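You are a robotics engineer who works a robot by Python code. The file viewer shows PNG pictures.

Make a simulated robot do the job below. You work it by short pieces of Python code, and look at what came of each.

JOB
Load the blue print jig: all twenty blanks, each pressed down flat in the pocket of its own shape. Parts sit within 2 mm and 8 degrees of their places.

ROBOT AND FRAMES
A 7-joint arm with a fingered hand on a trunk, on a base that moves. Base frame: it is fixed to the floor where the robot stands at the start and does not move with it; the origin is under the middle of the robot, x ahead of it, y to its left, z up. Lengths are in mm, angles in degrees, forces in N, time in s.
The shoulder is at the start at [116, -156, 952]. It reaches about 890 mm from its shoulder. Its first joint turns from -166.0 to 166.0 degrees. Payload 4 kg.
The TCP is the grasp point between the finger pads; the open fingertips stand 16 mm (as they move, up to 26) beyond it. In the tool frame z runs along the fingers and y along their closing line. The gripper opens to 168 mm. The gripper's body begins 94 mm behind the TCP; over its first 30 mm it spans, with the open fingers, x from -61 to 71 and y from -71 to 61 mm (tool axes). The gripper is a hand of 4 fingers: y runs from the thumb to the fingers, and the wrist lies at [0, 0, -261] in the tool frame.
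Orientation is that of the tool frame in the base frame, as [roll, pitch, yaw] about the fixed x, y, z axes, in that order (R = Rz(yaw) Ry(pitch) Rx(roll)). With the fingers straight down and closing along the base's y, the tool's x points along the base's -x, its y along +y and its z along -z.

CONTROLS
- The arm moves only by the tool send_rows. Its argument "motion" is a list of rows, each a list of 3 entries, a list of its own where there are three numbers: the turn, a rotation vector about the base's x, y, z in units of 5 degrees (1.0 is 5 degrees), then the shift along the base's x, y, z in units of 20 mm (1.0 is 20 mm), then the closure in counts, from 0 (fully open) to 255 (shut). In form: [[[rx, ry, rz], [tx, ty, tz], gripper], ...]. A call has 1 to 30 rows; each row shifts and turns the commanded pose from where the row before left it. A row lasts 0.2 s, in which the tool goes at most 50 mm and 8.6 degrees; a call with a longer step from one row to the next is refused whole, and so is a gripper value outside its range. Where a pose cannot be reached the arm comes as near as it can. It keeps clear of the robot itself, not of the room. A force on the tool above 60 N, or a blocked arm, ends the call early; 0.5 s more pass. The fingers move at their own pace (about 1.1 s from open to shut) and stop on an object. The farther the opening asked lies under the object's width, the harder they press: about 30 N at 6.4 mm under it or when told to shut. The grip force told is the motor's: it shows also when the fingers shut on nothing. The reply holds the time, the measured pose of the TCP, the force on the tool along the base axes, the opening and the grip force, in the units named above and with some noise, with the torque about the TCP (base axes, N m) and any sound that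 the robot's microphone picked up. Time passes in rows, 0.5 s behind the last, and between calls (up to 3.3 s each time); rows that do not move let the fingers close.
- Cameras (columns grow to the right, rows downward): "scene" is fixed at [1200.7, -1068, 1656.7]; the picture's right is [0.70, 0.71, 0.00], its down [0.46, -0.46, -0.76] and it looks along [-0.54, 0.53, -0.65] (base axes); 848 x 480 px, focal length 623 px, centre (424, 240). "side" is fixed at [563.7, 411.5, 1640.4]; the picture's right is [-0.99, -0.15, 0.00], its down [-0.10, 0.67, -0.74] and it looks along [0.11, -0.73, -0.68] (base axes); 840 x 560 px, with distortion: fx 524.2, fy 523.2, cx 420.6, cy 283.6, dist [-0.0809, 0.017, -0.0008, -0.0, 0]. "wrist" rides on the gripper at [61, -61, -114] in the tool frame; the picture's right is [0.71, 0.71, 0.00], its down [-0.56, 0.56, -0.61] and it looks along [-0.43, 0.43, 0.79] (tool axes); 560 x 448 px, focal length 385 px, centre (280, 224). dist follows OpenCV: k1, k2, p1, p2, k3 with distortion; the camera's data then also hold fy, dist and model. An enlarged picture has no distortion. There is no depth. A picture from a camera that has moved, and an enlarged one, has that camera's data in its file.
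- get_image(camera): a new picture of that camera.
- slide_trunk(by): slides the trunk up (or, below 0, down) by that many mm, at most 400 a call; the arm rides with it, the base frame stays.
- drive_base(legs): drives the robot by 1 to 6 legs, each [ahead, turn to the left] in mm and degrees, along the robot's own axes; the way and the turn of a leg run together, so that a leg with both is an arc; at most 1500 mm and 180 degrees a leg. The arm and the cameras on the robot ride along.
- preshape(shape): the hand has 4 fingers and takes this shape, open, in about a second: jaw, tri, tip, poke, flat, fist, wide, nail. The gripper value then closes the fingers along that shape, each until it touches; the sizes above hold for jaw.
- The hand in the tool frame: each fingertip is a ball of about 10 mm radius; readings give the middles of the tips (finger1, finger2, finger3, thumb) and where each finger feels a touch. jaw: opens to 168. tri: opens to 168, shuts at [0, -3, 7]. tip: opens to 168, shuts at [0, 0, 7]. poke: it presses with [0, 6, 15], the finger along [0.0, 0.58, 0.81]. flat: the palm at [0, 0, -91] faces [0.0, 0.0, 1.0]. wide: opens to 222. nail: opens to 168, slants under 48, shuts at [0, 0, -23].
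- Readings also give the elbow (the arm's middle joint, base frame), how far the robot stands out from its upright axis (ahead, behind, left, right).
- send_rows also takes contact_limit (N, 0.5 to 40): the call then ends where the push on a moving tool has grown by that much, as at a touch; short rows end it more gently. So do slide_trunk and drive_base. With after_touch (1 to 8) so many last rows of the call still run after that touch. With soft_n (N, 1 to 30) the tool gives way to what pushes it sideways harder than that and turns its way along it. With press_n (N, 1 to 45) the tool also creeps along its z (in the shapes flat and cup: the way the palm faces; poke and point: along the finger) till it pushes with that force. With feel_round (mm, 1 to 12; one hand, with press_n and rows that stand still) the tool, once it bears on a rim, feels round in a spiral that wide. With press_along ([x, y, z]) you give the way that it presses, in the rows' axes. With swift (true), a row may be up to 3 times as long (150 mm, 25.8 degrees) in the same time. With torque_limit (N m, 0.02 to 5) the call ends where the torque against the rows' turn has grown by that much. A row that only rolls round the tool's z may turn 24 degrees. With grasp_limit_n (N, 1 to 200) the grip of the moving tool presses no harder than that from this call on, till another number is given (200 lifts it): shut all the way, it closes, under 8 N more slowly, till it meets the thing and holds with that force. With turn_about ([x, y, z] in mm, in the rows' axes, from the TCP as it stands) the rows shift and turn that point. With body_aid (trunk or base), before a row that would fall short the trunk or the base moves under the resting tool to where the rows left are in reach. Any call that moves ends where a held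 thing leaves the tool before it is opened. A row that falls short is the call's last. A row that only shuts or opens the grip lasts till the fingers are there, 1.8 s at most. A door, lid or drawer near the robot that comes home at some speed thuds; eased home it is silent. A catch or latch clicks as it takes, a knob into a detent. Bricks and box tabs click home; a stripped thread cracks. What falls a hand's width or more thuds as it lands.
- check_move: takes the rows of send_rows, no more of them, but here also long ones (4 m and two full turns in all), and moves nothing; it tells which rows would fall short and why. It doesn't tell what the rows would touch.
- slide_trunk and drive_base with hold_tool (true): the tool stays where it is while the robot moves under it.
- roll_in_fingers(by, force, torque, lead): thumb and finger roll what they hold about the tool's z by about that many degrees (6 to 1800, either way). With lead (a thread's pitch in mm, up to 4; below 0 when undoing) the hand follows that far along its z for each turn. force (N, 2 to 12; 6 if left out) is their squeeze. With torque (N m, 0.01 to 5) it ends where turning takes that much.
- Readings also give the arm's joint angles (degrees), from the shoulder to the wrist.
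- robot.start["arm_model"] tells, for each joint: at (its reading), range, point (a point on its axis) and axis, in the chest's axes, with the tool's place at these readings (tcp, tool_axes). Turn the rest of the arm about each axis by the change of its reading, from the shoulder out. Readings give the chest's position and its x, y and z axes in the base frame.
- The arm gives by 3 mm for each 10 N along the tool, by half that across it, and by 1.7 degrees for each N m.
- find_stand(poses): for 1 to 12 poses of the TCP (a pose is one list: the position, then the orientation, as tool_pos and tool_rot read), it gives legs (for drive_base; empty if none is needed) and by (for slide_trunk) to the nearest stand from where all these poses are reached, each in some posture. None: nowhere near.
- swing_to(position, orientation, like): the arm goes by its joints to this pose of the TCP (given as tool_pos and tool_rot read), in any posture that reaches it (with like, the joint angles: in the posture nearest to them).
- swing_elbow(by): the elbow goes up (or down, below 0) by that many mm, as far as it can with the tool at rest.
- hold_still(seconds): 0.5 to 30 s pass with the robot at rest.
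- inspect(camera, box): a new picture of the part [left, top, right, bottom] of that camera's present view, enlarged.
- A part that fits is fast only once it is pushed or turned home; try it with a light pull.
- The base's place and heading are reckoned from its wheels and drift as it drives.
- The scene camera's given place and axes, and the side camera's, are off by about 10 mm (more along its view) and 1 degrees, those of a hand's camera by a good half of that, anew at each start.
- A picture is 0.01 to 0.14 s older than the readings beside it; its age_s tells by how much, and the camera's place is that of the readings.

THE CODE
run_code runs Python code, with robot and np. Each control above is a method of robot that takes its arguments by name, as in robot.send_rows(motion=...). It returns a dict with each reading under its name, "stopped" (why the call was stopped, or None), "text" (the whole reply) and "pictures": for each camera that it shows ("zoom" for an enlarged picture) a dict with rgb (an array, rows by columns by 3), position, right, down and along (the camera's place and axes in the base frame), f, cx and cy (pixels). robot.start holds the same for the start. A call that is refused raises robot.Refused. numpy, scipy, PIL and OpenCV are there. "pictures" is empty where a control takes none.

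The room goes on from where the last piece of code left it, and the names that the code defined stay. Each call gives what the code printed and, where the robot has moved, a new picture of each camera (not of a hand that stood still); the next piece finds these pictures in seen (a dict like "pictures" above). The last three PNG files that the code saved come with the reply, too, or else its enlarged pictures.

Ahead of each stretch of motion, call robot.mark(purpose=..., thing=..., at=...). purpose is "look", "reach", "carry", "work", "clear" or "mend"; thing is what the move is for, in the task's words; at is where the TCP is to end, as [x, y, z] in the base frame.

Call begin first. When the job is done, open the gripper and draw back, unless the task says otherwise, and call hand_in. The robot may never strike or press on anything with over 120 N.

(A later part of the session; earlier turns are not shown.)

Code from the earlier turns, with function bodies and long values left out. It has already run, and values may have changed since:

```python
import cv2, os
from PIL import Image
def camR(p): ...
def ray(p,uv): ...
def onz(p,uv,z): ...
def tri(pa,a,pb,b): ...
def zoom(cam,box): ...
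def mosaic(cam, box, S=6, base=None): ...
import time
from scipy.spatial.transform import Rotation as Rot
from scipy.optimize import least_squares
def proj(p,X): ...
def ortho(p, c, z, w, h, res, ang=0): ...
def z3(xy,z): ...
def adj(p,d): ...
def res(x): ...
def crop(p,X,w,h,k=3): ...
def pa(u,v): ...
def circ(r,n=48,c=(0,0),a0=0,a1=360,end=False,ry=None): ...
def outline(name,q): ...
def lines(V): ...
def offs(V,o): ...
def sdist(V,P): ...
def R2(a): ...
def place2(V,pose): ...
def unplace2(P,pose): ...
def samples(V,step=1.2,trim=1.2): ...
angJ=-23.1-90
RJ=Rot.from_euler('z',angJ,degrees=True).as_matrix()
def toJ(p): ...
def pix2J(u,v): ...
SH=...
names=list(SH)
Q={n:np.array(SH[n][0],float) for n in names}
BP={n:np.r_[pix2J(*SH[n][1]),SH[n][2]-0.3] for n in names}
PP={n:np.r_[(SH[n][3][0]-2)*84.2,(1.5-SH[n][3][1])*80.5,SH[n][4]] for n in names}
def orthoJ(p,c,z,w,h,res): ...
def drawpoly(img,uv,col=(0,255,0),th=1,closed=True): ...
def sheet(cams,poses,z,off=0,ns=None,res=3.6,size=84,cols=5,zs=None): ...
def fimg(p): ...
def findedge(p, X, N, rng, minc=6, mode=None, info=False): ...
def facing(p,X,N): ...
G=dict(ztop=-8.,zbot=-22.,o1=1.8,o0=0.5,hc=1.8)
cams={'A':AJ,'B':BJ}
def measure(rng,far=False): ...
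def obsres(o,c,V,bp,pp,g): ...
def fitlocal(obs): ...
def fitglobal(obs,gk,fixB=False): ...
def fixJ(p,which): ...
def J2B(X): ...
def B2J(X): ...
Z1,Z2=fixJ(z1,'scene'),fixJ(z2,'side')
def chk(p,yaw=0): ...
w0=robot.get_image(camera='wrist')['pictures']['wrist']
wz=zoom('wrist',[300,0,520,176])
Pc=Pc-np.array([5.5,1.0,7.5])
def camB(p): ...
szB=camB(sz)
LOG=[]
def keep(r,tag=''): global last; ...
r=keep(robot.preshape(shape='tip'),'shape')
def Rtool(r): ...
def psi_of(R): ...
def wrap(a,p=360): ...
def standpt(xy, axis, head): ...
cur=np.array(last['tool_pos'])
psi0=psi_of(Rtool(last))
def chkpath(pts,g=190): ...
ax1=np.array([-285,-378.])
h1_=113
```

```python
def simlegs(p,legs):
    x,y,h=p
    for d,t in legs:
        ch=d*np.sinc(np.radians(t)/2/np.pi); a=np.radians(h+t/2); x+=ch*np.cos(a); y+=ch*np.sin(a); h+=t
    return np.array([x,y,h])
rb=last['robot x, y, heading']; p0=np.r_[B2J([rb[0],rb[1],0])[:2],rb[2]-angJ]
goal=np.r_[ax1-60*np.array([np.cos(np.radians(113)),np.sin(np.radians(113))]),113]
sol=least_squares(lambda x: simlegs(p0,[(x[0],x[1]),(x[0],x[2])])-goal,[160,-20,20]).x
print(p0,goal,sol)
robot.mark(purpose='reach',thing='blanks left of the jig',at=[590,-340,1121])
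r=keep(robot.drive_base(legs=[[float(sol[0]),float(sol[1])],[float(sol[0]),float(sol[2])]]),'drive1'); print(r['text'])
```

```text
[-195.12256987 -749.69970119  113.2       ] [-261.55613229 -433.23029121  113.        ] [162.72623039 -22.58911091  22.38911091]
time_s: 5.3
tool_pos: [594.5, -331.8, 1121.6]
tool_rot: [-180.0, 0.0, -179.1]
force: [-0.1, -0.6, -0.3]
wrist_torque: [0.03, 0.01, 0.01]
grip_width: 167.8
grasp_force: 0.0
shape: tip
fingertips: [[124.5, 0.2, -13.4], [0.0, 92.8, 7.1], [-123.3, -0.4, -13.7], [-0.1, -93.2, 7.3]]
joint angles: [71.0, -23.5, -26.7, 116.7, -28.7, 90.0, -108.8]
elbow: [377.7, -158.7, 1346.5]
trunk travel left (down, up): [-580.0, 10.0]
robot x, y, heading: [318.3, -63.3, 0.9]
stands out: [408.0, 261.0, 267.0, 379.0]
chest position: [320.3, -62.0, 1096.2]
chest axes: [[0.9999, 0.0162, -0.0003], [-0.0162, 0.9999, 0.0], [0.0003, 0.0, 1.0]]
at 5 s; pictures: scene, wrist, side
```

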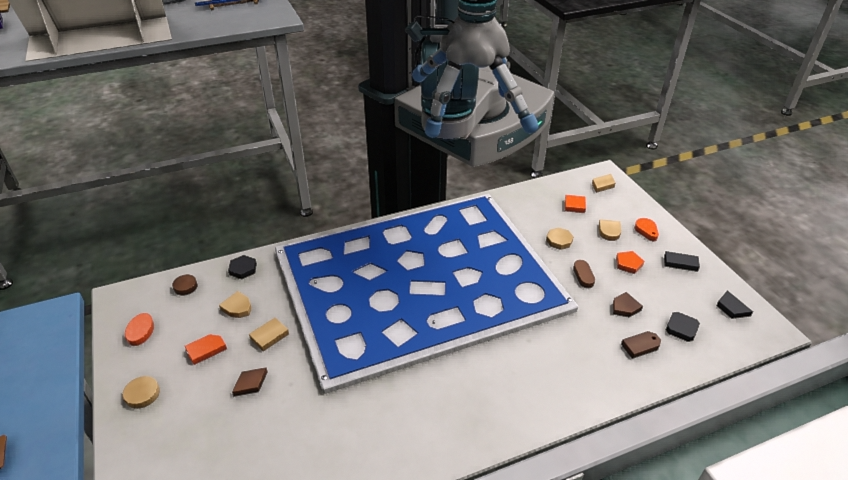

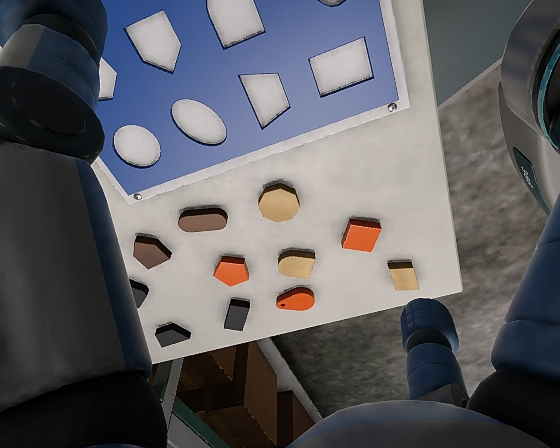

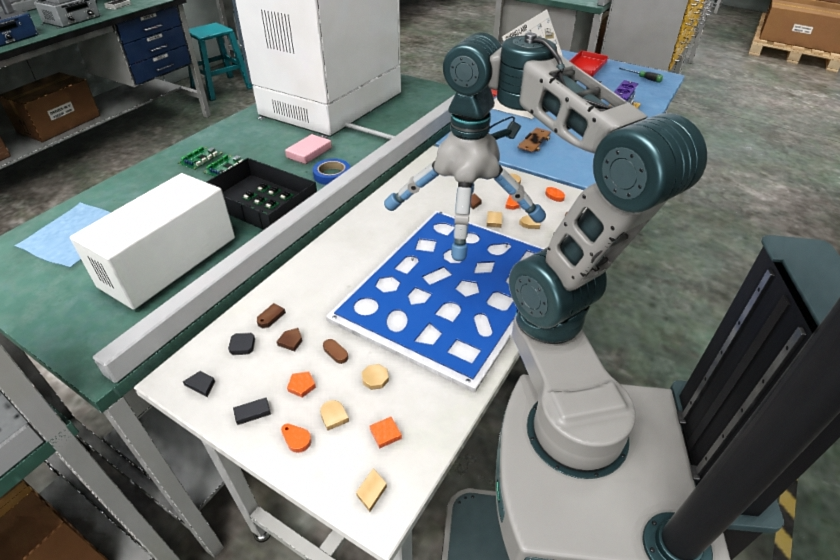

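```python
# state: where every blank is (J frame): pose and height of its underside
TH=G['ztop']-G['zbot']
WHERE={n:dict(pose=BP[n].copy(),z=G['zbot'],st='table') for n in names}
def fingercaps(r):
    caps=[]
    for t in np.array(r['fingertips'],float):
        k=len(caps)//2; u=np.array([[1,0],[0,1],[-1,0],[0,-1]][k],float)
        b=np.array([40.,-100]); e=np.array([t[:2]@u,t[2]]); d=e-b; L=np.linalg.norm(d)
        h=np.sqrt(max(61.5**2-L*L/4,0)); kn=b+d/2+h*np.array([d[1],-d[0]])/L
        B_=np.r_[b[0]*u,b[1]];K=np.r_[kn[0]*u,kn[1]]
        caps+=[(B_,K,19.),(K,t-np.array([0,0,3]),15.5)]
    caps.append((np.array([0,0,-130.]),np.array([0,0,-260.]),55.))
    return caps
def hidden(o,X,caps):
    # o: eye, X: points, caps all in one frame
    hid=np.zeros(len(X),bool); D=X-o; L=np.linalg.norm(D,axis=1); D=D/L[:,None]
    for a,b,rad in caps:
        for t in np.linspace(0,1,12):
            c=a+(b-a)*t-o; s_=np.clip(D@c,0,L); hid|=np.linalg.norm(c-D*s_[:,None],axis=1)<rad
    return hid
NOMP=np.array([61,-61,-114.])
def nominal_he(r,p):
    R=Rtool(r).as_matrix(); return R.T@(np.array(p['position'])-r['tool_pos']), camR(p)@R
def setpose(p,pos,R):
    q=dict(p); q['position']=np.array(pos,float); q['right'],q['down'],q['along']=R; return q
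def inview(p,X,m=3):
    c=(X-p['position'])@camR(p)[2]; uv=proj(p,X); H,W=p['rgb'].shape[:2]
    return (c>20)&(uv[:,0]>m)&(uv[:,0]<W-m)&(uv[:,1]>m)&(uv[:,1]<H-m)
def prism_edges(V,c,T,step=1.5,th=None,kinds=('top','bot')):
    # silhouette samples of a blank with pose T=(R,t), origin at the middle of its underside
    R,t=T; th=th or TH; S,N=samples(V,step,1.5); o=R.T@(np.array(c['position'])-t); out=[]
    f=((o[:2]-S)*N).sum(1)/(o[2]-th)
    for kind,sel,z in(('top',f<-0.1,th),('bot',f>0.2,0)):
        if kind in kinds and sel.sum(): out.append((kind,z3(S[sel],z),z3(N[sel],0)))
    return out
def T2(pose,z): return Rot.from_euler('z',pose[2],degrees=True).as_matrix(),np.r_[pose[:2],z]
def blockers(o,X,skip=None,extra=()):
    # points hidden by other blanks
    hid=np.zeros(len(X),bool)
    items=[(n,T2(w['pose'],w['z'])) for n,w in WHERE.items() if w['st']!='held' and n!=skip]+list(extra)
    for n,(R,t) in items:
        V=None
        ol=R.T@(o-t); Xl=(X-t)@R
        for z in(0.5,TH/2,TH):
            k=(z-Xl[:,2])/(ol[2]-Xl[:,2]); Pz=Xl[:,:2]+k[:,None]*(ol[:2]-Xl[:,:2])
            m=(k>0)&(np.linalg.norm(Pz,axis=1)<45)
            if m.any():
                V=outline(n,Q[n]) if V is None else V
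                hid[m]|=sdist(V,Pz[m])<2.5
    return hid
def scene_edges(c,caps,rng,extra=(),skip=()):
    # measured edge points with their model lines: (X,N,uv)
    XS=[];NS=[];US=[];K=[]; o=np.array(c['position'])
    for n in names:
        V=outline(n,Q[n]); w=WHERE[n]; cand=[]
        if w['st']!='held' and n not in skip and inview(c,np.r_[w['pose'][:2],w['z']][None],-150)[0]:
            R,t=T2(w['pose'],w['z'])
            for kind,X,N in prism_edges(V,c,(R,t),kinds=('top','bot') if w['st']=='table' else('top',)):
                cand.append((n+':'+kind,X@R.T+t,N@R.T,None,8))
        if w['st']!='placed' and inview(c,np.r_[PP[n][:2],0][None],-150)[0]:
            S,N=samples(offs(V,G['o1']),1.5,2.5); Pw=z3(place2(S,PP[n]),0); Nw=z3(N@R2(PP[n][2]).T,0)
            f=facing(c,Pw,Nw); sel=f>0.05
            Pw=Pw.copy(); low=G['o0']+G['hc']*f<G['o1']
            Pw[low]+=Nw[low]*(G['o0']-G['o1'])+[0,0,-G['hc']]
            if sel.any(): cand.append((n+':near',Pw[sel],Nw[sel],[-1,0,0],6))
        for kind,X,N,mode,mc in cand:
            m=inview(c,X,8)
            if m.sum()<2: continue
            X,N=X[m],N[m]
            m=~hidden(o,X,caps)&~blockers(o,X,n if 'near' not in kind else None,extra)
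            if m.sum()<2: continue
            X,N=X[m],N[m]
            uv,ok,st=findedge(c,X,N,rng,mc,mode)
            XS.append(X[ok]);NS.append(N[ok]);US.append(uv[ok]);K+=[kind]*int(ok.sum())
    if not XS: return np.zeros((0,3)),np.zeros((0,3)),np.zeros((0,2)),np.array([])
    return np.vstack(XS),np.vstack(NS),np.vstack(US),np.array(K)
def lineres(o,D,X,Tn):
    # distance (mm) between the ray (o,D) and the line through X along Tn
    m=np.cross(D,Tn); m/=np.linalg.norm(m,axis=1)[:,None]; return ((X-o)*m).sum(1)
def tang(N): return np.stack([-N[:,1],N[:,0],0*N[:,0]],1)
def camrays(p,uv):
    d=np.stack([(uv[:,0]-p['cx'])/p['f'],(uv[:,1]-p['cy'])/p['f'],np.ones(len(uv))],1); return d/np.linalg.norm(d,axis=1)[:,None]
def locate(pics,pos,R,capsT,he,rngs=(4,2.5,1.5,1,0.7),extraT=None,skip=(),verbose=True,prior=(10,2)):
    # he=(position, axes) of the camera in the tool frame
    for p in pics: fimg(p)
    pos0,R0=np.array(pos,float),R.copy()
    for rng in rngs:
        Rt=R.T@he[1]; tt=pos-Rt@he[0]
        caps=[(Rt@a+tt,Rt@b+tt,rad) for a,b,rad in capsT]
        extra=[] if extraT is None else [(extraT[0],(Rt@extraT[1][0],Rt@extraT[1][1]+tt))]
        E=[(p,)+scene_edges(setpose(p,pos,R),caps,rng,extra,skip) for p in pics]
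        X=np.vstack([e[1] for e in E]); Tn=tang(np.vstack([e[2] for e in E])); Dc=np.vstack([camrays(e[0],e[3]) for e in E]); K=np.concatenate([e[4] for e in E])
        def f(x):
            Rn=R@Rot.from_rotvec(np.radians(x[3:])).as_matrix().T
            return np.r_[lineres(pos+x[:3],Dc@Rn,X,Tn),(pos+x[:3]-pos0)/prior[0]*0.3,np.degrees(Rot.from_matrix(Rn.T@R0).as_rotvec())/prior[1]*0.3]
        s=least_squares(f,np.zeros(6),loss='cauchy',f_scale=max(0.12,rng/6))
        pos=pos+s.x[:3]; R=R@Rot.from_rotvec(np.radians(s.x[3:])).as_matrix().T
    rr=f(s.x)[:-6]
    cov=np.linalg.inv(s.jac.T@s.jac)*0.25**2*4
    if verbose: print('locate n',len(rr),'mad',round(1.48*np.median(np.abs(rr)),3),'inl',round((np.abs(rr)<0.3).mean(),2),'sd',np.round(np.sqrt(np.diag(cov)),2))
    return pos,R,dict(E=E,rr=rr,K=K,cov=cov)
def overlay(p,pos,R,info=None,k=2,held=None):
    c=setpose(p,pos,R); im=cv2.resize(p['rgb'],None,fx=k,fy=k,interpolation=cv2.INTER_CUBIC) if k!=1 else p['rgb'].copy()
    for n in names:
        V=outline(n,Q[n]); w=WHERE[n]; L=[]
        if w['st']!='held': L.append((z3(place2(V,w['pose']),w['z']+TH),(0,255,0)))
        if w['st']!='placed': L.append((z3(place2(offs(V,G['o1']),PP[n]),0),(255,255,0)))
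        for X,col in L:
            if inview(c,X,-200).all(): drawpoly(im,proj(c,X)*k-.5,col)
    if held is not None:
        n,(Rh,th_)=held; V=outline(n,Q[n])
        for z in(0,TH): drawpoly(im,proj(c,z3(V,z)@Rh.T+th_)*k-.5,(255,0,255))
    if info:
        for e in info['E']:
            if e[0] is p:
                for u in e[3]: cv2.circle(im,tuple(np.round(u*k-.5).astype(int).tolist()),1,(255,0,0),-1)
    return im
def wristJ(p): return B2J(p['position']),camR(p)@RJ
wp=dict(seen['wrist']); HE0=nominal_he(last,wp); print(np.round(HE0[0],2),np.round(HE0[1],4))
pos,R=wristJ(wp)
Image.fromarray(overlay(wp,pos,R)).save('s1.png')
f1=fixJ(zoom('scene',[400,10,560,150]),'scene'); f2=fixJ(zoom('side',[370,130,560,270]),'side')
Image.fromarray(np.vstack([f1['rgb'][:,:840],f2['rgb']])).save('s2.png')
```

```text
[  60.35  -60.26 -114.  ] [[ 7.078e-01  7.064e-01  6.000e-04]
 [-5.577e-01  5.592e-01 -6.134e-01]
 [-4.337e-01  4.338e-01  7.898e-01]]
at 5 s; pictures: s1.png, s2.png
```

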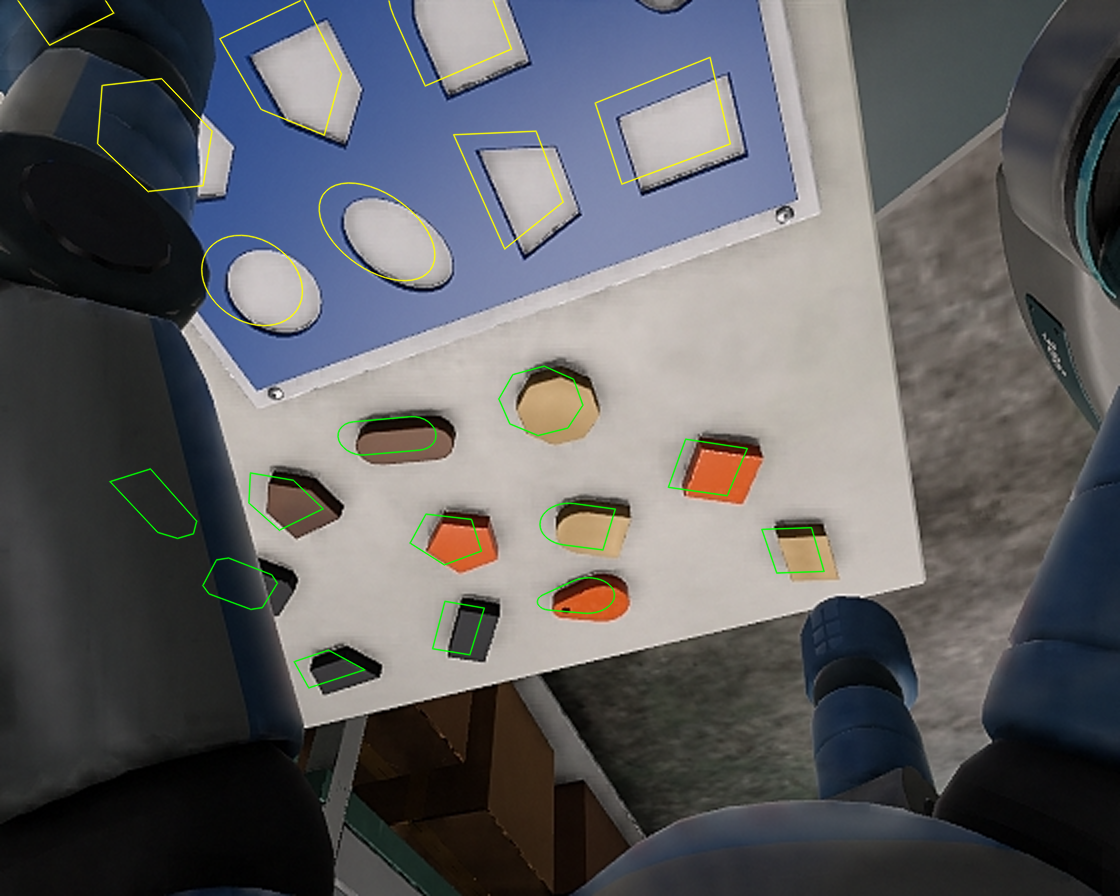

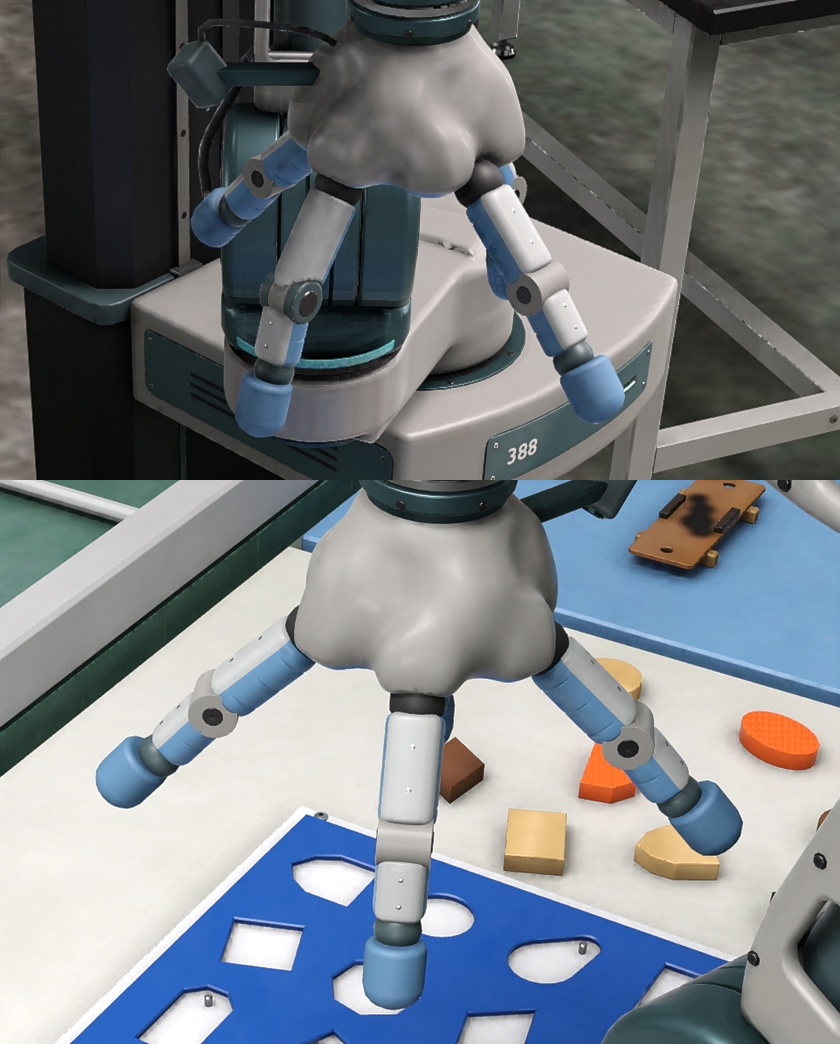

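```python
pts=[(np.r_[PP['rect'][:2],0],(682,132)),(np.r_[PP['trapezoid'][:2],0],(526,196)),(np.r_[PP['ellipse'][:2],0],(398,243)),(np.r_[PP['disc'][:2],0],(274,290))]+[(np.r_[BP[n][:2],G['ztop']],u) for n,u in[('octagon',(558,410)),('square',(722,475)),('para',(807,556)),('stadium',(405,445)),('pentagon',(462,545)),('trapezoid',(345,675)),('bar',(472,637))]]
Xs=np.array([p[0] for p in pts]);Us=np.array([p[1] for p in pts])/2
def f(x): return np.r_[(proj(setpose(wp,pos+x[:3],R@Rot.from_rotvec(np.radians(x[3:])).as_matrix().T),Xs)-Us).ravel(),x[:3]/10,x[3:]]
x=least_squares(f,np.zeros(6)).x; print(x)
pos1=pos+x[:3];R1=R@Rot.from_rotvec(np.radians(x[3:])).as_matrix().T
wz=[zoom('wrist',b) for b in([90,0,290,160],[230,0,430,160],[100,180,300,340],[240,160,440,320])]
caps=fingercaps(last)
pos1,R1,info=locate(wz,pos1,R1,caps,HE0)
print(np.round(pos1-pos,2),np.degrees(Rot.from_matrix(R1.T@R).as_rotvec()))
pos2,R2_,info2=locate([wp],pos1,R1,caps,HE0,rngs=(2,1.5))
print(np.round(pos2-pos1,2),np.degrees(Rot.from_matrix(R2_.T@R1).as_rotvec()))
ims=[overlay(p,pos1,R1,info,1) for p in wz]
Image.fromarray(np.vstack([np.hstack(ims[:2]),np.hstack(ims[2:])])).save('s1.png')
X1,e=tri(f1,(592,392),f2,(127,292)); X2,e2=tri(f1,(213,220),f2,(707,341))
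Rt=Rtool(last).as_matrix(); tips=np.array(last['fingertips'])@Rt.T+last['tool_pos']
print(J2B(X1),e,tips[2]);print(J2B(X2),e2,tips[0])
```

```text
[ 2.98139394  2.23733403  3.40890961  0.2661851  -0.72244932 -0.66957738]
locate n 1346 mad 0.067 inl 1.0 sd [0.18 0.18 0.23 0.02 0.03 0.01]
[ 7.19  5.83 -1.11] [ 0.08481062 -0.28918215 -0.30761493]
locate n 1170 mad 0.192 inl 0.87 sd [0.22 0.21 0.27 0.02 0.03 0.01]
[ 0.19 -0.13  0.08] [-0.00018918  0.01476542 -0.00252948]
[ 716.53790156 -337.68388668 1137.66987946] [ 0.79585202 -0.75900713  0.334751  ] [ 717.79107171 -330.26323843 1135.3       ]
[ 472.80086331 -339.50212946 1136.83862591] [ 1.15394413 -1.1100205   1.2033921 ] [ 470.01221779 -333.55558568 1135.        ]
at 5 s; pictures: s1.png
```

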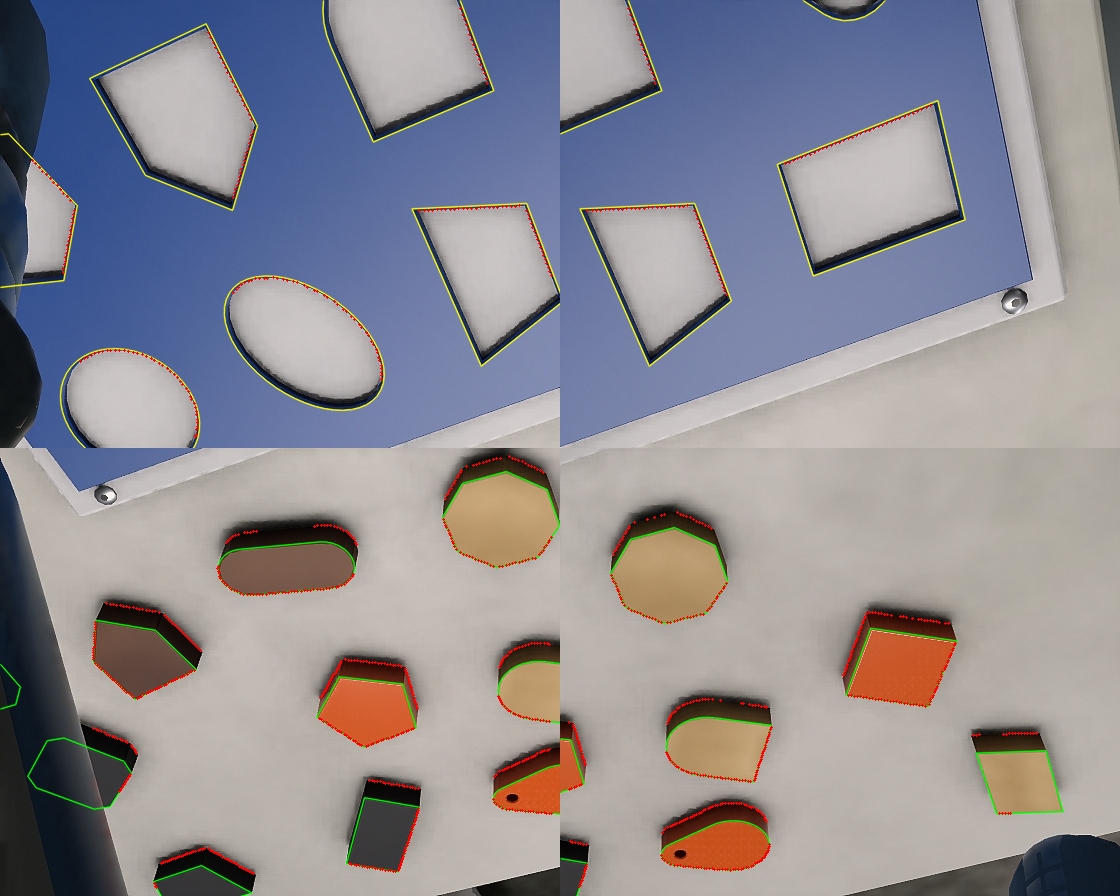

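```python
for tag,r_,p in[('start',robot.start,robot.start['pictures']['wrist']),('w0',robot.start,w0),('now',last,wp),('nowz',last,wz[0])]:
    h=nominal_he(r_,p); print(tag,np.round(h[0],2),np.round(p['position'],2),np.round(h[1][0],4))
SC=1.0173
for n in names:
    Q[n]*=SC; BP[n][:2]*=SC; PP[n][:2]*=SC
for k in G: G[k]*=SC
for k in cams: cams[k]['position']=cams[k]['position']*SC
TH=G['ztop']-G['zbot']
WHERE={n:dict(pose=BP[n].copy(),z=G['zbot'],st='table') for n in names}
# pockets: regular grid angles
dth=np.mean([wrap(PP[n][2]-SH[n][4]) for n in names if n not in('disc','coin')]); print('jig angle',dth,TH,G)
for n in names: PP[n][2]=SH[n][4]+dth
for n in('disc','coin'): BP[n][2]=0; WHERE[n]['pose'][2]=0
c45=np.sqrt(.5); al=np.array([-0.4339,0.4339,0.7896]); al/=np.linalg.norm(al); rt=np.array([c45,c45,0]); HEN=(np.array([60.6,-60.6,-114.]),np.array([rt,np.cross(al,rt),al]))
CAL=dict(obs=[],pts=[],stand=0,x=np.r_[np.zeros(7)],S={0:np.r_[Pc,0,0,angJ]})
def addobs(r,pos,R,cov=None,tag=''):
    CAL['obs'].append(dict(tp=np.array(r['tool_pos'],float),tR=Rtool(r).as_matrix(),pos=pos.copy(),R=R.copy(),stand=CAL['stand'],tag=tag,cov=cov))
def standT(S): return Rot.from_euler('xyz',S[3:],degrees=True).as_matrix(),S[:3]
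def he_of(x): return HEN[0]+x[:3],HEN[1]@Rot.from_rotvec(np.radians(x[3:6])).as_matrix().T
def calres(o,x,S):
    hp,hR=he_of(x); RS,tS=standT(S); s=1+x[6]/1000
    pb=o['tR']@hp+o['tp']; Rb=hR@o['tR'].T      # camera in base
    Rt=RS@o['R'].T@hR                              # tool as the camera tells
    tp=RS@(o['pos']*s)+tS-Rt@hp
    return tp-o['tp'],np.degrees(Rot.from_matrix(Rt@o['tR'].T).as_rotvec())
def calibrate(verbose=True,lastn=4):
    ks=sorted(CAL['S']); x0=np.r_[CAL['x'],np.concatenate([CAL['S'][k] for k in ks])]
    def f(x):
        out=[x[:3]/5,x[3:6]/0.6,[x[6]/3]]
        S={k:x[7+6*i:13+6*i] for i,k in enumerate(ks)}
        for k in ks: out+=[S[k][3:5]/0.08,(S[k]-CAL['S'][k])*1e-3]
        for o in CAL['obs']:
            a,b=calres(o,x,S[o['stand']]); w=o.get('w',1); out+=[a/0.35*w,b/0.08*w]
        for Xj,Xb,sg,k in CAL['pts']:
            RS,tS=standT(S[k]); out.append((RS@(Xj*(1+x[6]/1000))+tS-Xb)/sg)
        return np.concatenate(out)
    s=least_squares(f,x0,loss='soft_l1',f_scale=2); x=s.x; sd=np.sqrt(np.diag(np.linalg.inv(s.jac.T@s.jac)))
    CAL['x']=x[:7]
    for i,k in enumerate(ks): CAL['S'][k]=x[7+6*i:13+6*i]
    if verbose:
        print('he',np.round(x[:7],2),'sd',np.round(sd[:7],2)); print('S',np.round(x[-6:],2),'sd',np.round(sd[-6:],2))
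        for o in CAL['obs'][-lastn:]:
            a,b=calres(o,CAL['x'],CAL['S'][o['stand']]); print('  ',o['tag'],np.round(a,2),np.round(b,2))
def J2B(X): RS,tS=standT(CAL['S'][CAL['stand']]); return (np.asarray(X,float)*(1+CAL['x'][6]/1000))@RS.T+tS
def B2J(X): RS,tS=standT(CAL['S'][CAL['stand']]); return ((np.asarray(X,float)-tS)@RS)/(1+CAL['x'][6]/1000)
def RJB(): return standT(CAL['S'][CAL['stand']])[0]
def HE(): return he_of(CAL['x'])
def predcam(r):
    hp,hR=HE(); tR=Rtool(r).as_matrix(); return B2J(tR@hp+r['tool_pos']),hR@tR.T@RJB()
addobs(last,pos1*SC,R1,tag='stand')
CAL['pts']+=[(X1*SC,tips[2],np.array([1.5,1.5,2.5]),0),(X2*SC,tips[0],np.array([1.5,1.5,2.5]),0)]
calibrate()
print(J2B([0,0,G['zbot']]),B2J(np.array(last['chest position'])+[60,1,0]))
```

```text
start [  60.5  -58.1 -113.7] [ 209.9 -333.3 1170.9] [7.076e-01 7.067e-01 5.000e-04]
w0 [  60.5  -58.1 -113.7] [ 209.9 -333.3 1170.9] [7.076e-01 7.067e-01 5.000e-04]
now [  60.35  -60.26 -114.  ] [ 535.1 -393.  1235.6] [7.078e-01 7.064e-01 6.000e-04]
nowz [  60.35  -60.26 -114.  ] [ 535.1 -393.  1235.6] [7.078e-01 7.064e-01 6.000e-04]
jig angle -0.1618578649807729 13.38734383141652 {'ztop': np.float64(-7.3493582254545915), 'zbot': np.float64(-20.73670205687111), 'o1': np.float64(1.6760777753788616), 'o0': np.float64(0.6509118840997448), 'hc': np.float64(1.0683379702744016), 'b_topin': np.float64(-0.0525783894945195)}
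he [-1.23 -3.13  1.37  0.32  0.03 -0.02 -0.07] sd [1.19 1.19 1.73 0.11 0.11 0.38 2.82]
S [ 612.29 -472.07  833.94   -0.      0.   -112.82] sd [1.45 1.2  1.9  0.08 0.08 0.38]
   stand [ 0.01 -0.01 -0.01] [-0.  0.  0.]
[ 612.28739285 -472.06478073  813.2068122 ] [-288.93197843 -373.30572201  262.2450768 ]
at 5 s; pictures: none, as the robot has not moved
```

```python
def centroid(V):
    x,y=V.T; c=x*np.roll(y,-1)-np.roll(x,-1)*y; return np.array([((x+np.roll(x,-1))*c).sum(),((y+np.roll(y,-1))*c).sum()])/(3*c.sum())
CEN={n:centroid(outline(n,Q[n])) for n in names}
SYM=dict(disc=15,coin=15,hexagon=60,octagon=45,pentagon=72,square=90,chamsq=90,rect=180,bar=180,ellipse=180,stadium=180,para=180,rhombus=180,tag=360,shield=360,house=360,trapezoid=360,dee=360,drop=360,cutrect=360)
def grasps(n):
    V=outline(n,Q[n]); out=[]
    ra=np.degrees(np.arctan2(Q['rhombus'][0],Q['rhombus'][1]))
    gs=dict(disc=np.arange(0,180,15),coin=np.arange(0,180,15),hexagon=[30,90,150],octagon=[22.5,67.5,112.5,157.5],pentagon=[0,36,72,108,144],square=[0,90],chamsq=[0,90],rhombus=[ra,180-ra]).get(n,[90])
    for g in gs:
        u=np.array([np.cos(np.radians(g)),np.sin(np.radians(g))]); v=np.array([-u[1],u[0]])
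        c=CEN[n].copy()
        if n=='drop': c=np.array([-Q[n][0]/2+Q[n][1],0])
        if n in('shield','house'): c=c+[-1.5,0]
        a,b=(V@u).min(),(V@u).max(); c=v*(c@v)+u*(a+b)/2
        out.append((float(g),c,b-a))
    return out
def pdist(V,P):
    A_=V;B_=np.roll(V,-1,0);E=B_-A_
    t=np.clip(((P[:,None]-A_)*E).sum(2)/(E*E).sum(1),0,1); d=np.linalg.norm(P[:,None]-A_-t[...,None]*E,axis=2).min(1)
    return np.where(sdist(V,P)<0,0,d)
def tipfoot(c,psi,opening):
    u=np.array([np.cos(np.radians(psi)),np.sin(np.radians(psi))]); v=np.array([-u[1],u[0]])
    pin=np.array([c+s_*u*(opening/2+10)+k*v for s_ in(-1,1) for k in(-4,0,4)])
    spl=np.array([c+s_*v*d for s_ in(-1,1) for d in(105,124)])
    return pin,spl
OPEN_PICK,OPEN_REL=16,9
POLB={n:place2(outline(n,Q[n]),BP[n]) for n in names}; POLP={n:place2(outline(n,Q[n]),PP[n]) for n in names}
JIG=np.array([[234,-186],[234,196],[-228,196],[-228,-186.]])
left=[n for n in names if BP[n][0]<0]; right=[n for n in names if BP[n][0]>0]
AX={0:B2J(np.array(last['chest position'])+[60,1,0])[:2],1:np.array([130,-450.])}
def options(n,stand):
    out=[]
    for g,c,w in grasps(n):
        cb=place2(c,BP[n])
        for k in range(360//SYM[n]):
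            d=wrap(PP[n][2]-BP[n][2]+k*SYM[n])
            for d in([d] if abs(d)<150 else [d,d-360*np.sign(d)]):
                if SYM[n]<180 and abs(d)>max(SYM[n],46): continue
                pp=np.r_[PP[n][:2],BP[n][2]+d]; cp=place2(c,pp)
                ab=np.degrees(np.arctan2(*(cb-AX[stand])[::-1])); ap=np.degrees(np.arctan2(*(cp-AX[stand])[::-1]))
                for m in range(-3,4):
                    ps=BP[n][2]+g+180*m
                    if not(-105<ps-ab<150 and -105<ps+d-ap<150): continue
                    pin,spl=tipfoot(cb,ps,w+OPEN_PICK); pin2,_=tipfoot(cp,ps+d,w+OPEN_REL)
                    if pdist(JIG,pin).min()-11<4: continue
                    bad_table=[o for o in names if o!=n and pdist(POLB[o],pin).min()-11<4]
                    bad_jig=[o for o in names if o!=n and(pdist(POLP[o],pin2).min()-11<3.5 or pdist(POLP[o],spl).min()-15<5)]
                    out.append(dict(n=n,g=g,c=c,w=w,d=d,ps=ps,cb=cb,cp=cp,pp=pp,bt=set(bad_table),bj=set(bad_jig)))
    return out
OPT={n:options(n,0 if n in left else 1) for n in names}
for n in names: print(n,len(OPT[n]),[(round(o['ps']),round(o['d']),o['bt'] or '',o['bj'] or '') for o in OPT[n]][:4])
def mcost(a,pa_,b,pb): 
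    t1=np.linalg.norm(a-b)/200; t2=abs(pa_-pb)/38; return max(t1,t2)+0.25*t2+0.1*t1
def evalorder(order,start,placed0,table0):
    st=[(0,start[0],start[1],[])]; placed=set(placed0); table=set(table0)
    for n in order:
        table.discard(n); new=[]
        for o in OPT[n]:
            if o['bt']&table or o['bj']&placed: continue
            c,_,_,h=min(((s_[0]+mcost(s_[1],s_[2],o['cb'],o['ps']),0,i,s_[3]) for i,s_ in enumerate(st)),key=lambda z:z[0])
            new.append((c+mcost(o['cb'],o['ps'],o['cp'],o['ps']+o['d']),o['cp'],o['ps']+o['d'],h+[o]))
        if not new: return 1e9,None
        st=sorted(new,key=lambda z:z[0])[:8]; placed.add(n)
    return st[0][0],st[0][3]
def plan(group,start,placed0,table0,first=None,iters=2500):
    rng=np.random.default_rng(0); o=[n for n in group if n!=first]; pre=[first] if first else []
    cur_=evalorder(pre+o,start,placed0,table0); best=cur_
    for i in range(iters):
        o2=o.copy(); a,b=rng.choice(len(o),2,replace=False); o2.insert(b,o2.pop(a))
        e=evalorder(pre+o2,start,placed0,table0)
        if e[0]<=cur_[0] or rng.random()<np.exp((cur_[0]-e[0])/(1.0*(1-i/iters)+1e-3)): o,cur_=o2,e
        if cur_[0]<best[0]: best=cur_
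    return best
def psiJ(r): return psi_of(Rot.from_matrix(RJB().T@Rtool(r).as_matrix()))
t0=time.time()
c_,PL=plan(left,(B2J(last['tool_pos'])[:2],psiJ(last)%360),[],names,first='dee')
print(c_,time.time()-t0,psiJ(last)%360)
for o in PL: print(o['n'],round(o['w'],1),round(o['ps']),round(o['ps']+o['d']))
```

```text
disc 91 [(180, 0, '', ''), (0, 15, '', ''), (180, 15, '', ''), (0, 30, '', '')]
hexagon 5 [(43, 2, '', ''), (103, 2, '', ''), (103, -58, '', ''), (163, 2, '', '')]
tag 0 []
square 5 [(59, -39, '', ''), (239, -39, '', ''), (59, 51, '', ''), (149, -39, '', '')]
shield 2 [(31, -31, '', ''), (211, -31, '', '')]
ellipse 2 [(157, -38, '', ''), (-23, 142, '', '')]
house 0 []
bar 2 [(54, 11, '', ''), (234, -169, '', '')]
octagon 9 [(41, -9, '', ''), (41, 36, '', ''), (86, -9, '', {'trapezoid'}), (86, 36, '', {'trapezoid'})]
coin 103 [(0, 0, '', ''), (180, 0, '', ''), (0, 15, '', ''), (180, 15, '', '')]
trapezoid 1 [(185, -95, '', '')]
dee 1 [(149, -59, '', '')]
pentagon 12 [(6, -24, '', ''), (186, -24, '', ''), (6, 48, '', ''), (42, -24, '', '')]
rhombus 4 [(81, -44, '', ''), (81, 136, '', ''), (148, -44, '', ''), (-32, 136, '', '')]
drop 1 [(172, -112, '', '')]
rect 1 [(113, 67, '', {'drop'})]
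stadium 1 [(165, -35, '', '')]
chamsq 5 [(36, -36, '', ''), (216, -36, '', ''), (36, 54, '', {'pentagon'}), (126, -36, '', {'pentagon'})]
para 2 [(91, -1, '', ''), (271, -181, '', '')]
cutrect 1 [(103, -13, '', '')]
1000000000.0 1.2060344219207764 203.72306584326356
Traceback (most recent call last):
  File "code26", line 79, in <module>
    for o in PL: print(o['n'],round(o['w'],1),round(o['ps']),round(o['ps']+o['d']))
             ^^
TypeError: 'NoneType' object is not iterable
at 5 s; pictures: none, as the robot has not moved
```

```python
def poseB(xyzJ,psi):
    a=np.radians(psi); y=np.array([np.cos(a),np.sin(a),0]); z=np.array([0,0,-1.]); Rj=np.stack([np.cross(y,z),y,z],1)
    return J2B(xyzJ),Rot.from_matrix(RJB()@Rj)
def chkJ(pts,g=170):
    rows=[];p=np.array(last['tool_pos']);a=psiJ(last)%360
    for q,b in pts:
        qb=J2B(q); rows.append([[0,0,(b-a)/5],((qb-p)/20).tolist(),g]); p=qb;a=b
    t=robot.check_move(motion=rows)['text'].split('\n')[0]; return t[:150]
st=[((-300,50,120),180)]
for n,a,b in[('house',279.5,90),('house',99.5,270),('house',99.5,-90),('house',-80.5,90),('tag',268.8,90),('tag',88.8,-90),('tag',88.8,270)]:
    B_=BP[n][:2];P_=PP[n][:2]
    print(n,a,b,chkJ(st+[(np.r_[B_,60],a),(np.r_[B_,5],a),(np.r_[B_,60],a),(np.r_[P_,60],b),(np.r_[P_,24],b)]))
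```

```text
house 279.5 90 every row is in reach
house 99.5 270 would fall short: row 5, 6 (row 5: joint 7 at its end (1 is at the shoulder); short by 18.0 mm and 11.0 degrees; another posture of the arm reaches th
house 99.5 -90 every row is in reach
house -80.5 90 every row is in reach
tag 268.8 90 every row is in reach
tag 88.8 -90 every row is in reach
tag 88.8 270 would fall short: row 5 (row 5: joint 7 at its end (1 is at the shoulder); short by 35.0 mm and 18.0 degrees; another posture of the arm reaches the l
at 5 s; pictures: scene, wrist, side
```

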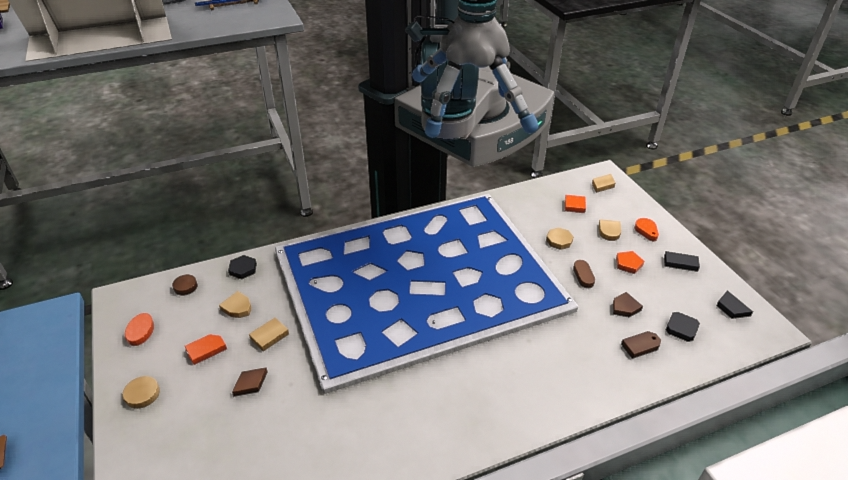

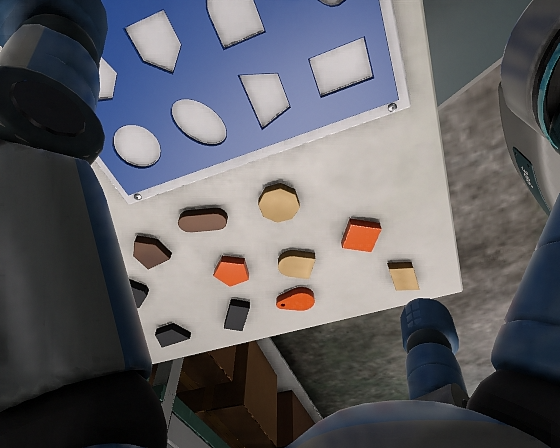

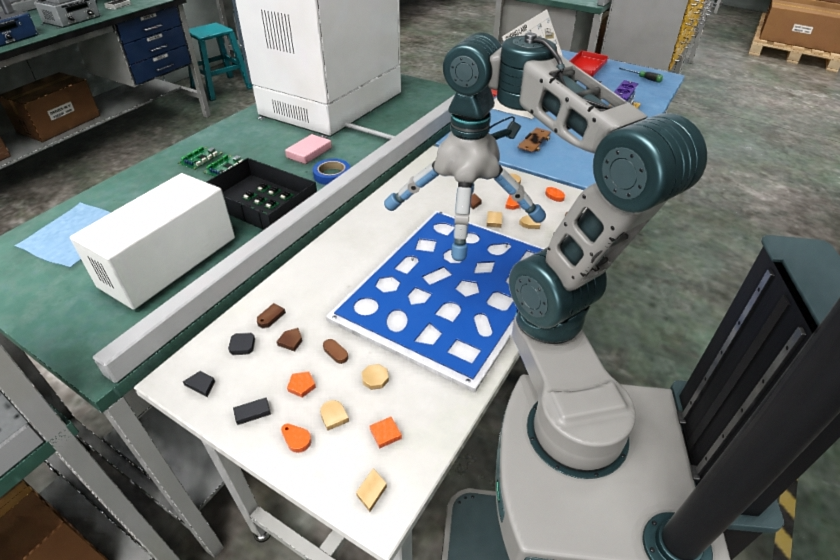

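```python
import inspect as _i
def options(n,stand):
    out=[]; lo,hi=(-158,190) if n in('house','tag') else(-110,160)
    for g,c,w in grasps(n):
        cb=place2(c,BP[n])
        for k in range(360//SYM[n]):
            d=wrap(PP[n][2]-BP[n][2]+k*SYM[n])
            for d in([d] if abs(d)<150 else [d,d-360*np.sign(d)]):
                if SYM[n]<180 and abs(d)>max(SYM[n],46): continue
                if SYM[n]==180 and abs(d)>120: continue
                pp=np.r_[PP[n][:2],BP[n][2]+d]; cp=place2(c,pp)
                ab=np.degrees(np.arctan2(*(cb-AX[stand])[::-1])); ap=np.degrees(np.arctan2(*(cp-AX[stand])[::-1]))
                for m in range(-3,4):
                    ps=BP[n][2]+g+180*m
                    if not(lo<ps-ab<hi and lo<ps+d-ap<hi): continue
                    pin,spl=tipfoot(cb,ps,w+OPEN_PICK); pin2,_=tipfoot(cp,ps+d,w+OPEN_REL)
                    if pdist(JIG,pin).min()-11<4: continue
                    bad_table=[o for o in names if o!=n and pdist(POLB[o],pin).min()-11<4]
                    bad_jig=[o for o in names if o!=n and(pdist(POLP[o],pin2).min()-11<3.5 or pdist(POLP[o],spl).min()-15<5)]
                    out.append(dict(n=n,g=g,c=c,w=w,d=d,ps=ps,cb=cb,cp=cp,pp=pp,bt=set(bad_table),bj=set(bad_jig)))
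    return out
OPT={n:options(n,0 if n in left else 1) for n in names}
c_,PL=plan(left,(B2J(last['tool_pos'])[:2],psiJ(last)%360),[],names,first='dee',iters=4000)
print(c_,[(o['n'],round(o['w'],1),round(o['ps']),round(o['ps']+o['d'])) for o in PL])
PSI=psiJ(last)%360     # unwound direction of the pinch in the jig frame
def curpsi(): return PSI+wrap(psiJ(last)-PSI)
def gval(op): return float(np.clip(255*(1-op/168.),0,255))
GCUR=0.
def ramp(t,T,ta):
    # smooth trapezoid 0..1
    if T<=0: return np.ones_like(t)
    ta=min(ta,T/2); tt=np.linspace(0,T,400); v=np.minimum(1,np.minimum(tt,T-tt)/ta); v=0.5-0.5*np.cos(np.pi*v)
    s=np.r_[0,np.cumsum((v[1:]+v[:-1])/2)]; return np.interp(t,tt,s/s[-1])
def track(p0,a0,p1,a1,zc,lead=0.35,tail=0.35,v=215,w=40):
    # rise, cross and sink as one overlapped move; gives points and turns at 0.2 s
    up,dn=max(zc-p0[2],0),max(zc-p1[2],0); D=np.linalg.norm(p1[:2]-p0[:2]); A_=abs(a1-a0)
    if p0[2]>zc: up=0; dn=p0[2]-p1[2]
    Tu=0.45+up/170 if up>0 else 0; Td=0.55+dn/150
    Th=max(D/v+0.5,A_/w+0.35,0.6)
    t1=lead if up>0 else 0; T=max(t1+Th+tail,Tu+Td*0.6,Td); N=int(np.ceil(T/0.2-0.15)); t=np.arange(1,N+1)/N*T
    Th=T-tail-t1; h=ramp(t-t1,Th,0.5); s=ramp(t-t1,Th,0.35)
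    z=p0[2]+up*ramp(t,Tu,0.35)-dn*ramp(t-(T-Td),Td,0.5)
    return np.c_[p0[:2]+h[:,None]*(p1[:2]-p0[:2]),z],s
def rows_for(ptsJ,s,a1,gs,Rend=None):
    P0=np.array(last['tool_pos'],float); R0=Rtool(last); a0=curpsi()
    R1=poseB([0,0,0],a1)[1] if Rend is None else Rend
    Rz=lambda a: Rot.from_euler('z',a,degrees=True)
    corr=(R1*(Rz(a1-a0)*R0).inv()).as_rotvec()
    rows=[];Pp,Rp=P0,R0
    for p,u,g in zip(ptsJ,s,gs):
        Pn=J2B(p); Rn=Rot.from_rotvec(corr*u)*Rz((a1-a0)*u)*R0
        rows.append([(np.degrees((Rn*Rp.inv()).as_rotvec())/5).round(5).tolist(),((Pn-Pp)/20).round(5).tolist(),float(round(g,1))]); Pp,Rp=Pn,Rn
    return rows
def send(rows,tag='',check=True,**kw):
    global GCUR,PSI
    assert max(np.linalg.norm(r[1]) for r in rows)<=2.5 and max(np.linalg.norm(r[0]) for r in rows)<=1.72,(max(np.linalg.norm(r[1]) for r in rows),max(np.linalg.norm(r[0]) for r in rows))
    if check:
        c=robot.check_move(motion=rows[:30])['text']
        assert c.startswith('every'),c
    aim=np.array(last['tool_pos'])+20*np.sum([r[1] for r in rows],0); a=curpsi()+5*sum(r[0][2] for r in rows)
    for i in range(0,len(rows),30):
        r=keep(robot.send_rows(motion=rows[i:i+30],**kw),tag)
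        if r['stopped']: break
    GCUR=rows[-1][2]; PSI=a; PSI=curpsi()
    print(f"{tag}: t={r['time_s']} J={np.round(B2J(r['tool_pos']),1).tolist()} psi={PSI:.1f} err={np.round(r['tool_pos']-aim,1).tolist()} rp={r['tool_rot'][:2]} F={r['force']} w={r['grip_width']} gf={r['grasp_force']} tips={r['fingertips'][1]},{r['fingertips'][3]} chest={r['chest position'][2]}"+(f" STOP {r['stopped']}" if r['stopped'] else ''))
    extra=[l for l in r['text'].split('\n') if any(k in l.lower() for k in('sound','heard','click','thud','touch'))]
    if extra: print('   ',extra)
    return r
def fly(p1,a1,zc,op=None,tag='',Rend=None,gdelay=0,dry=False,**kw):
    p0=B2J(last['tool_pos']); pts,s=track(p0,curpsi(),np.array(p1,float),a1,zc,**kw)
    g1=GCUR if op is None else gval(op); gs=[GCUR if i<gdelay else g1 for i in range(len(pts))]
    rows=rows_for(pts,s,a1,gs,Rend)
    if dry: return rows
    return send(rows,tag)
o=PL[0]
robot.mark(purpose='reach',thing='D-shaped blank',at=J2B(np.r_[o['cb'],6]).round(0).tolist())
r=fly(np.r_[o['cb'],35],o['ps'],60,o['w']+OPEN_PICK,'reach dee'); print(r['text'])
```

```text
72.21363757322887 [('dee', np.float64(42.0), 149, 90), ('pentagon', np.float64(50.6), 114, 162), ('stadium', np.float64(27.9), 165, 130), ('octagon', np.float64(50.0), 131, 167), ('trapezoid', np.float64(35.9), 185, 90), ('para', np.float64(34.1), 91, 90), ('square', np.float64(43.0), 149, 200), ('house', np.float64(42.0), 280, 90), ('chamsq', np.float64(48.0), 126, 180), ('drop', np.float64(41.7), 172, 60), ('bar', np.float64(31.9), 54, 65), ('tag', np.float64(33.9), 89, -90)]
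Traceback (most recent call last):
  File "code28", line 78, in <module>
    r=fly(np.r_[o['cb'],35],o['ps'],60,o['w']+OPEN_PICK,'reach dee'); print(r['text'])
  File "code28", line 75, in fly
    return send(rows,tag)
  File "code28", line 60, in send
    assert c.startswith('every'),c
           ~~~~~~~~~~~~^^^^^^^^^
AssertionError: would fall short: row 3 (row 3: the arm would meet the robot's body; short by 12.0 mm and 2.0 degrees; another posture of the arm reaches the last pose; with body_aid the robot looks for a place from which the rows are in reach)
fingertips at the last pose, as now bent (base frame): [[721.0, 3.0, 882.0], [869.0, -43.0, 862.0], [867.0, -198.0, 882.0], [719.0, -152.0, 862.0]]
at 5 s; pictures: scene, wrist, side
```

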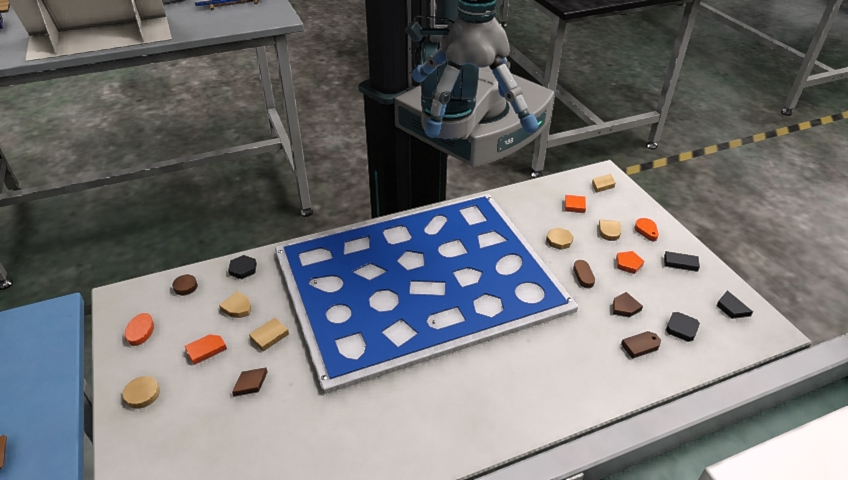

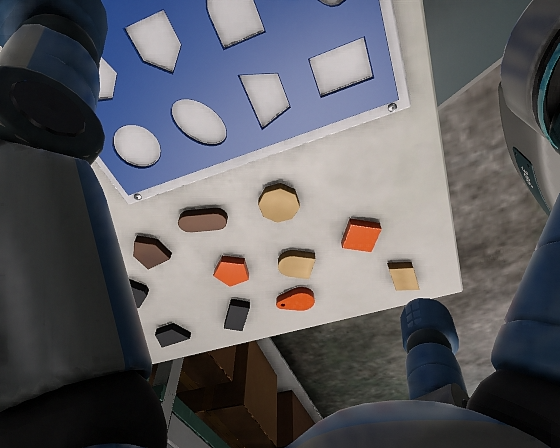

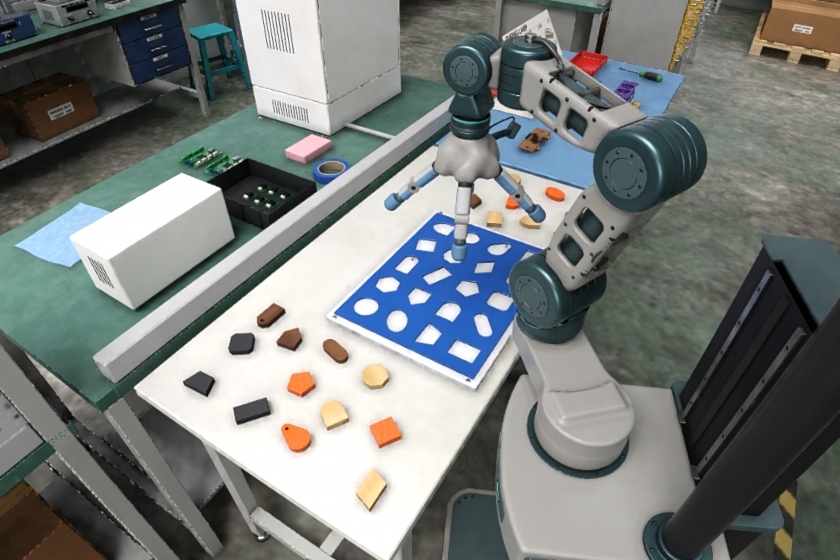

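```python
def fly(p1,a1,zc,op=None,tag='',Rend=None,gdelay=0,dry=False,bow=None,**kw):
    p0=B2J(last['tool_pos']); p1=np.array(p1,float)
    g1=GCUR if op is None else gval(op); msg=''
    for b in([0,25,50,80,110] if bow is None else [bow]):
        pts,s=track(p0,curpsi(),p1,a1,zc,**kw)
        d=p1[:2]-p0[:2]; h=((pts[:,:2]-p0[:2])@d/(d@d)).clip(0,1); nrm=np.array([-d[1],d[0]])/np.linalg.norm(d)
        if nrm@((p0[:2]+p1[:2])/2-AX[CAL['stand']])<0: nrm=-nrm
        pts[:,:2]+=b*(4*h*(1-h))[:,None]*nrm
        st=np.linalg.norm(np.diff(np.vstack([p0,pts]),axis=0),axis=1).max()
        if st>49:
            kw=dict(kw); kw['v']=kw.get('v',215)*0.85
            return fly(p1,a1,zc,op,tag,Rend,gdelay,dry,bow,**kw)
        gs=[GCUR if i<gdelay else g1 for i in range(len(pts))]
        rows=rows_for(pts,s,a1,gs,Rend)
        msg=robot.check_move(motion=rows[:30])['text']
        if msg.startswith('every'): break
    assert msg.startswith('every'),msg
    if b: print('bow',b)
    if dry: return rows
    return send(rows,tag,check=False)
robot.mark(purpose='reach',thing='D-shaped blank',at=J2B(np.r_[o['cb'],6]).round(0).tolist())
r=fly(np.r_[o['cb'],35],o['ps'],60,o['w']+OPEN_PICK,'reach dee'); print(r['text'])
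```

```text
reach dee: t=8.6 J=[-418.0, 21.6, 34.8] psi=149.0 err=[0.5, 2.2, -0.2] rp=[-179.8, -0.1] F=[0.5, 0.5, -1.0] w=57.5 gf=0.1 tips=[0.4, 37.3, 7.2],[0.0, -37.9, 6.6] chest=1096.3
time_s: 8.6
tool_pos: [794.3, -95.2, 868.8]
tool_rot: [-179.8, -0.1, 126.2]
force: [0.5, 0.5, -1.0]
wrist_torque: [-0.01, -0.01, 0.02]
grip_width: 57.5
grasp_force: 0.1
shape: tip
fingertips: [[124.5, 0.2, -12.1], [0.4, 37.3, 7.2], [-124.0, 0.4, -11.9], [0.0, -37.9, 6.6]]
joint angles: [23.2, -28.7, 8.8, 138.1, 0.0, 33.4, -29.7]
elbow: [608.6, -116.2, 1351.8]
joints allow a turn about the tool's z of: [230.0, -150.0]
trunk travel left (down, up): [-580.0, 10.0]
robot x, y, heading: [318.0, -63.3, 0.9]
stands out: [559.0, 261.0, 267.0, 267.0]
chest position: [321.1, -62.1, 1096.3]
chest axes: [[0.9999, 0.0165, 0.0], [-0.0165, 0.9999, -0.0001], [0.0, 0.0001, 1.0]]
at 9 s; pictures: scene, wrist, side
```

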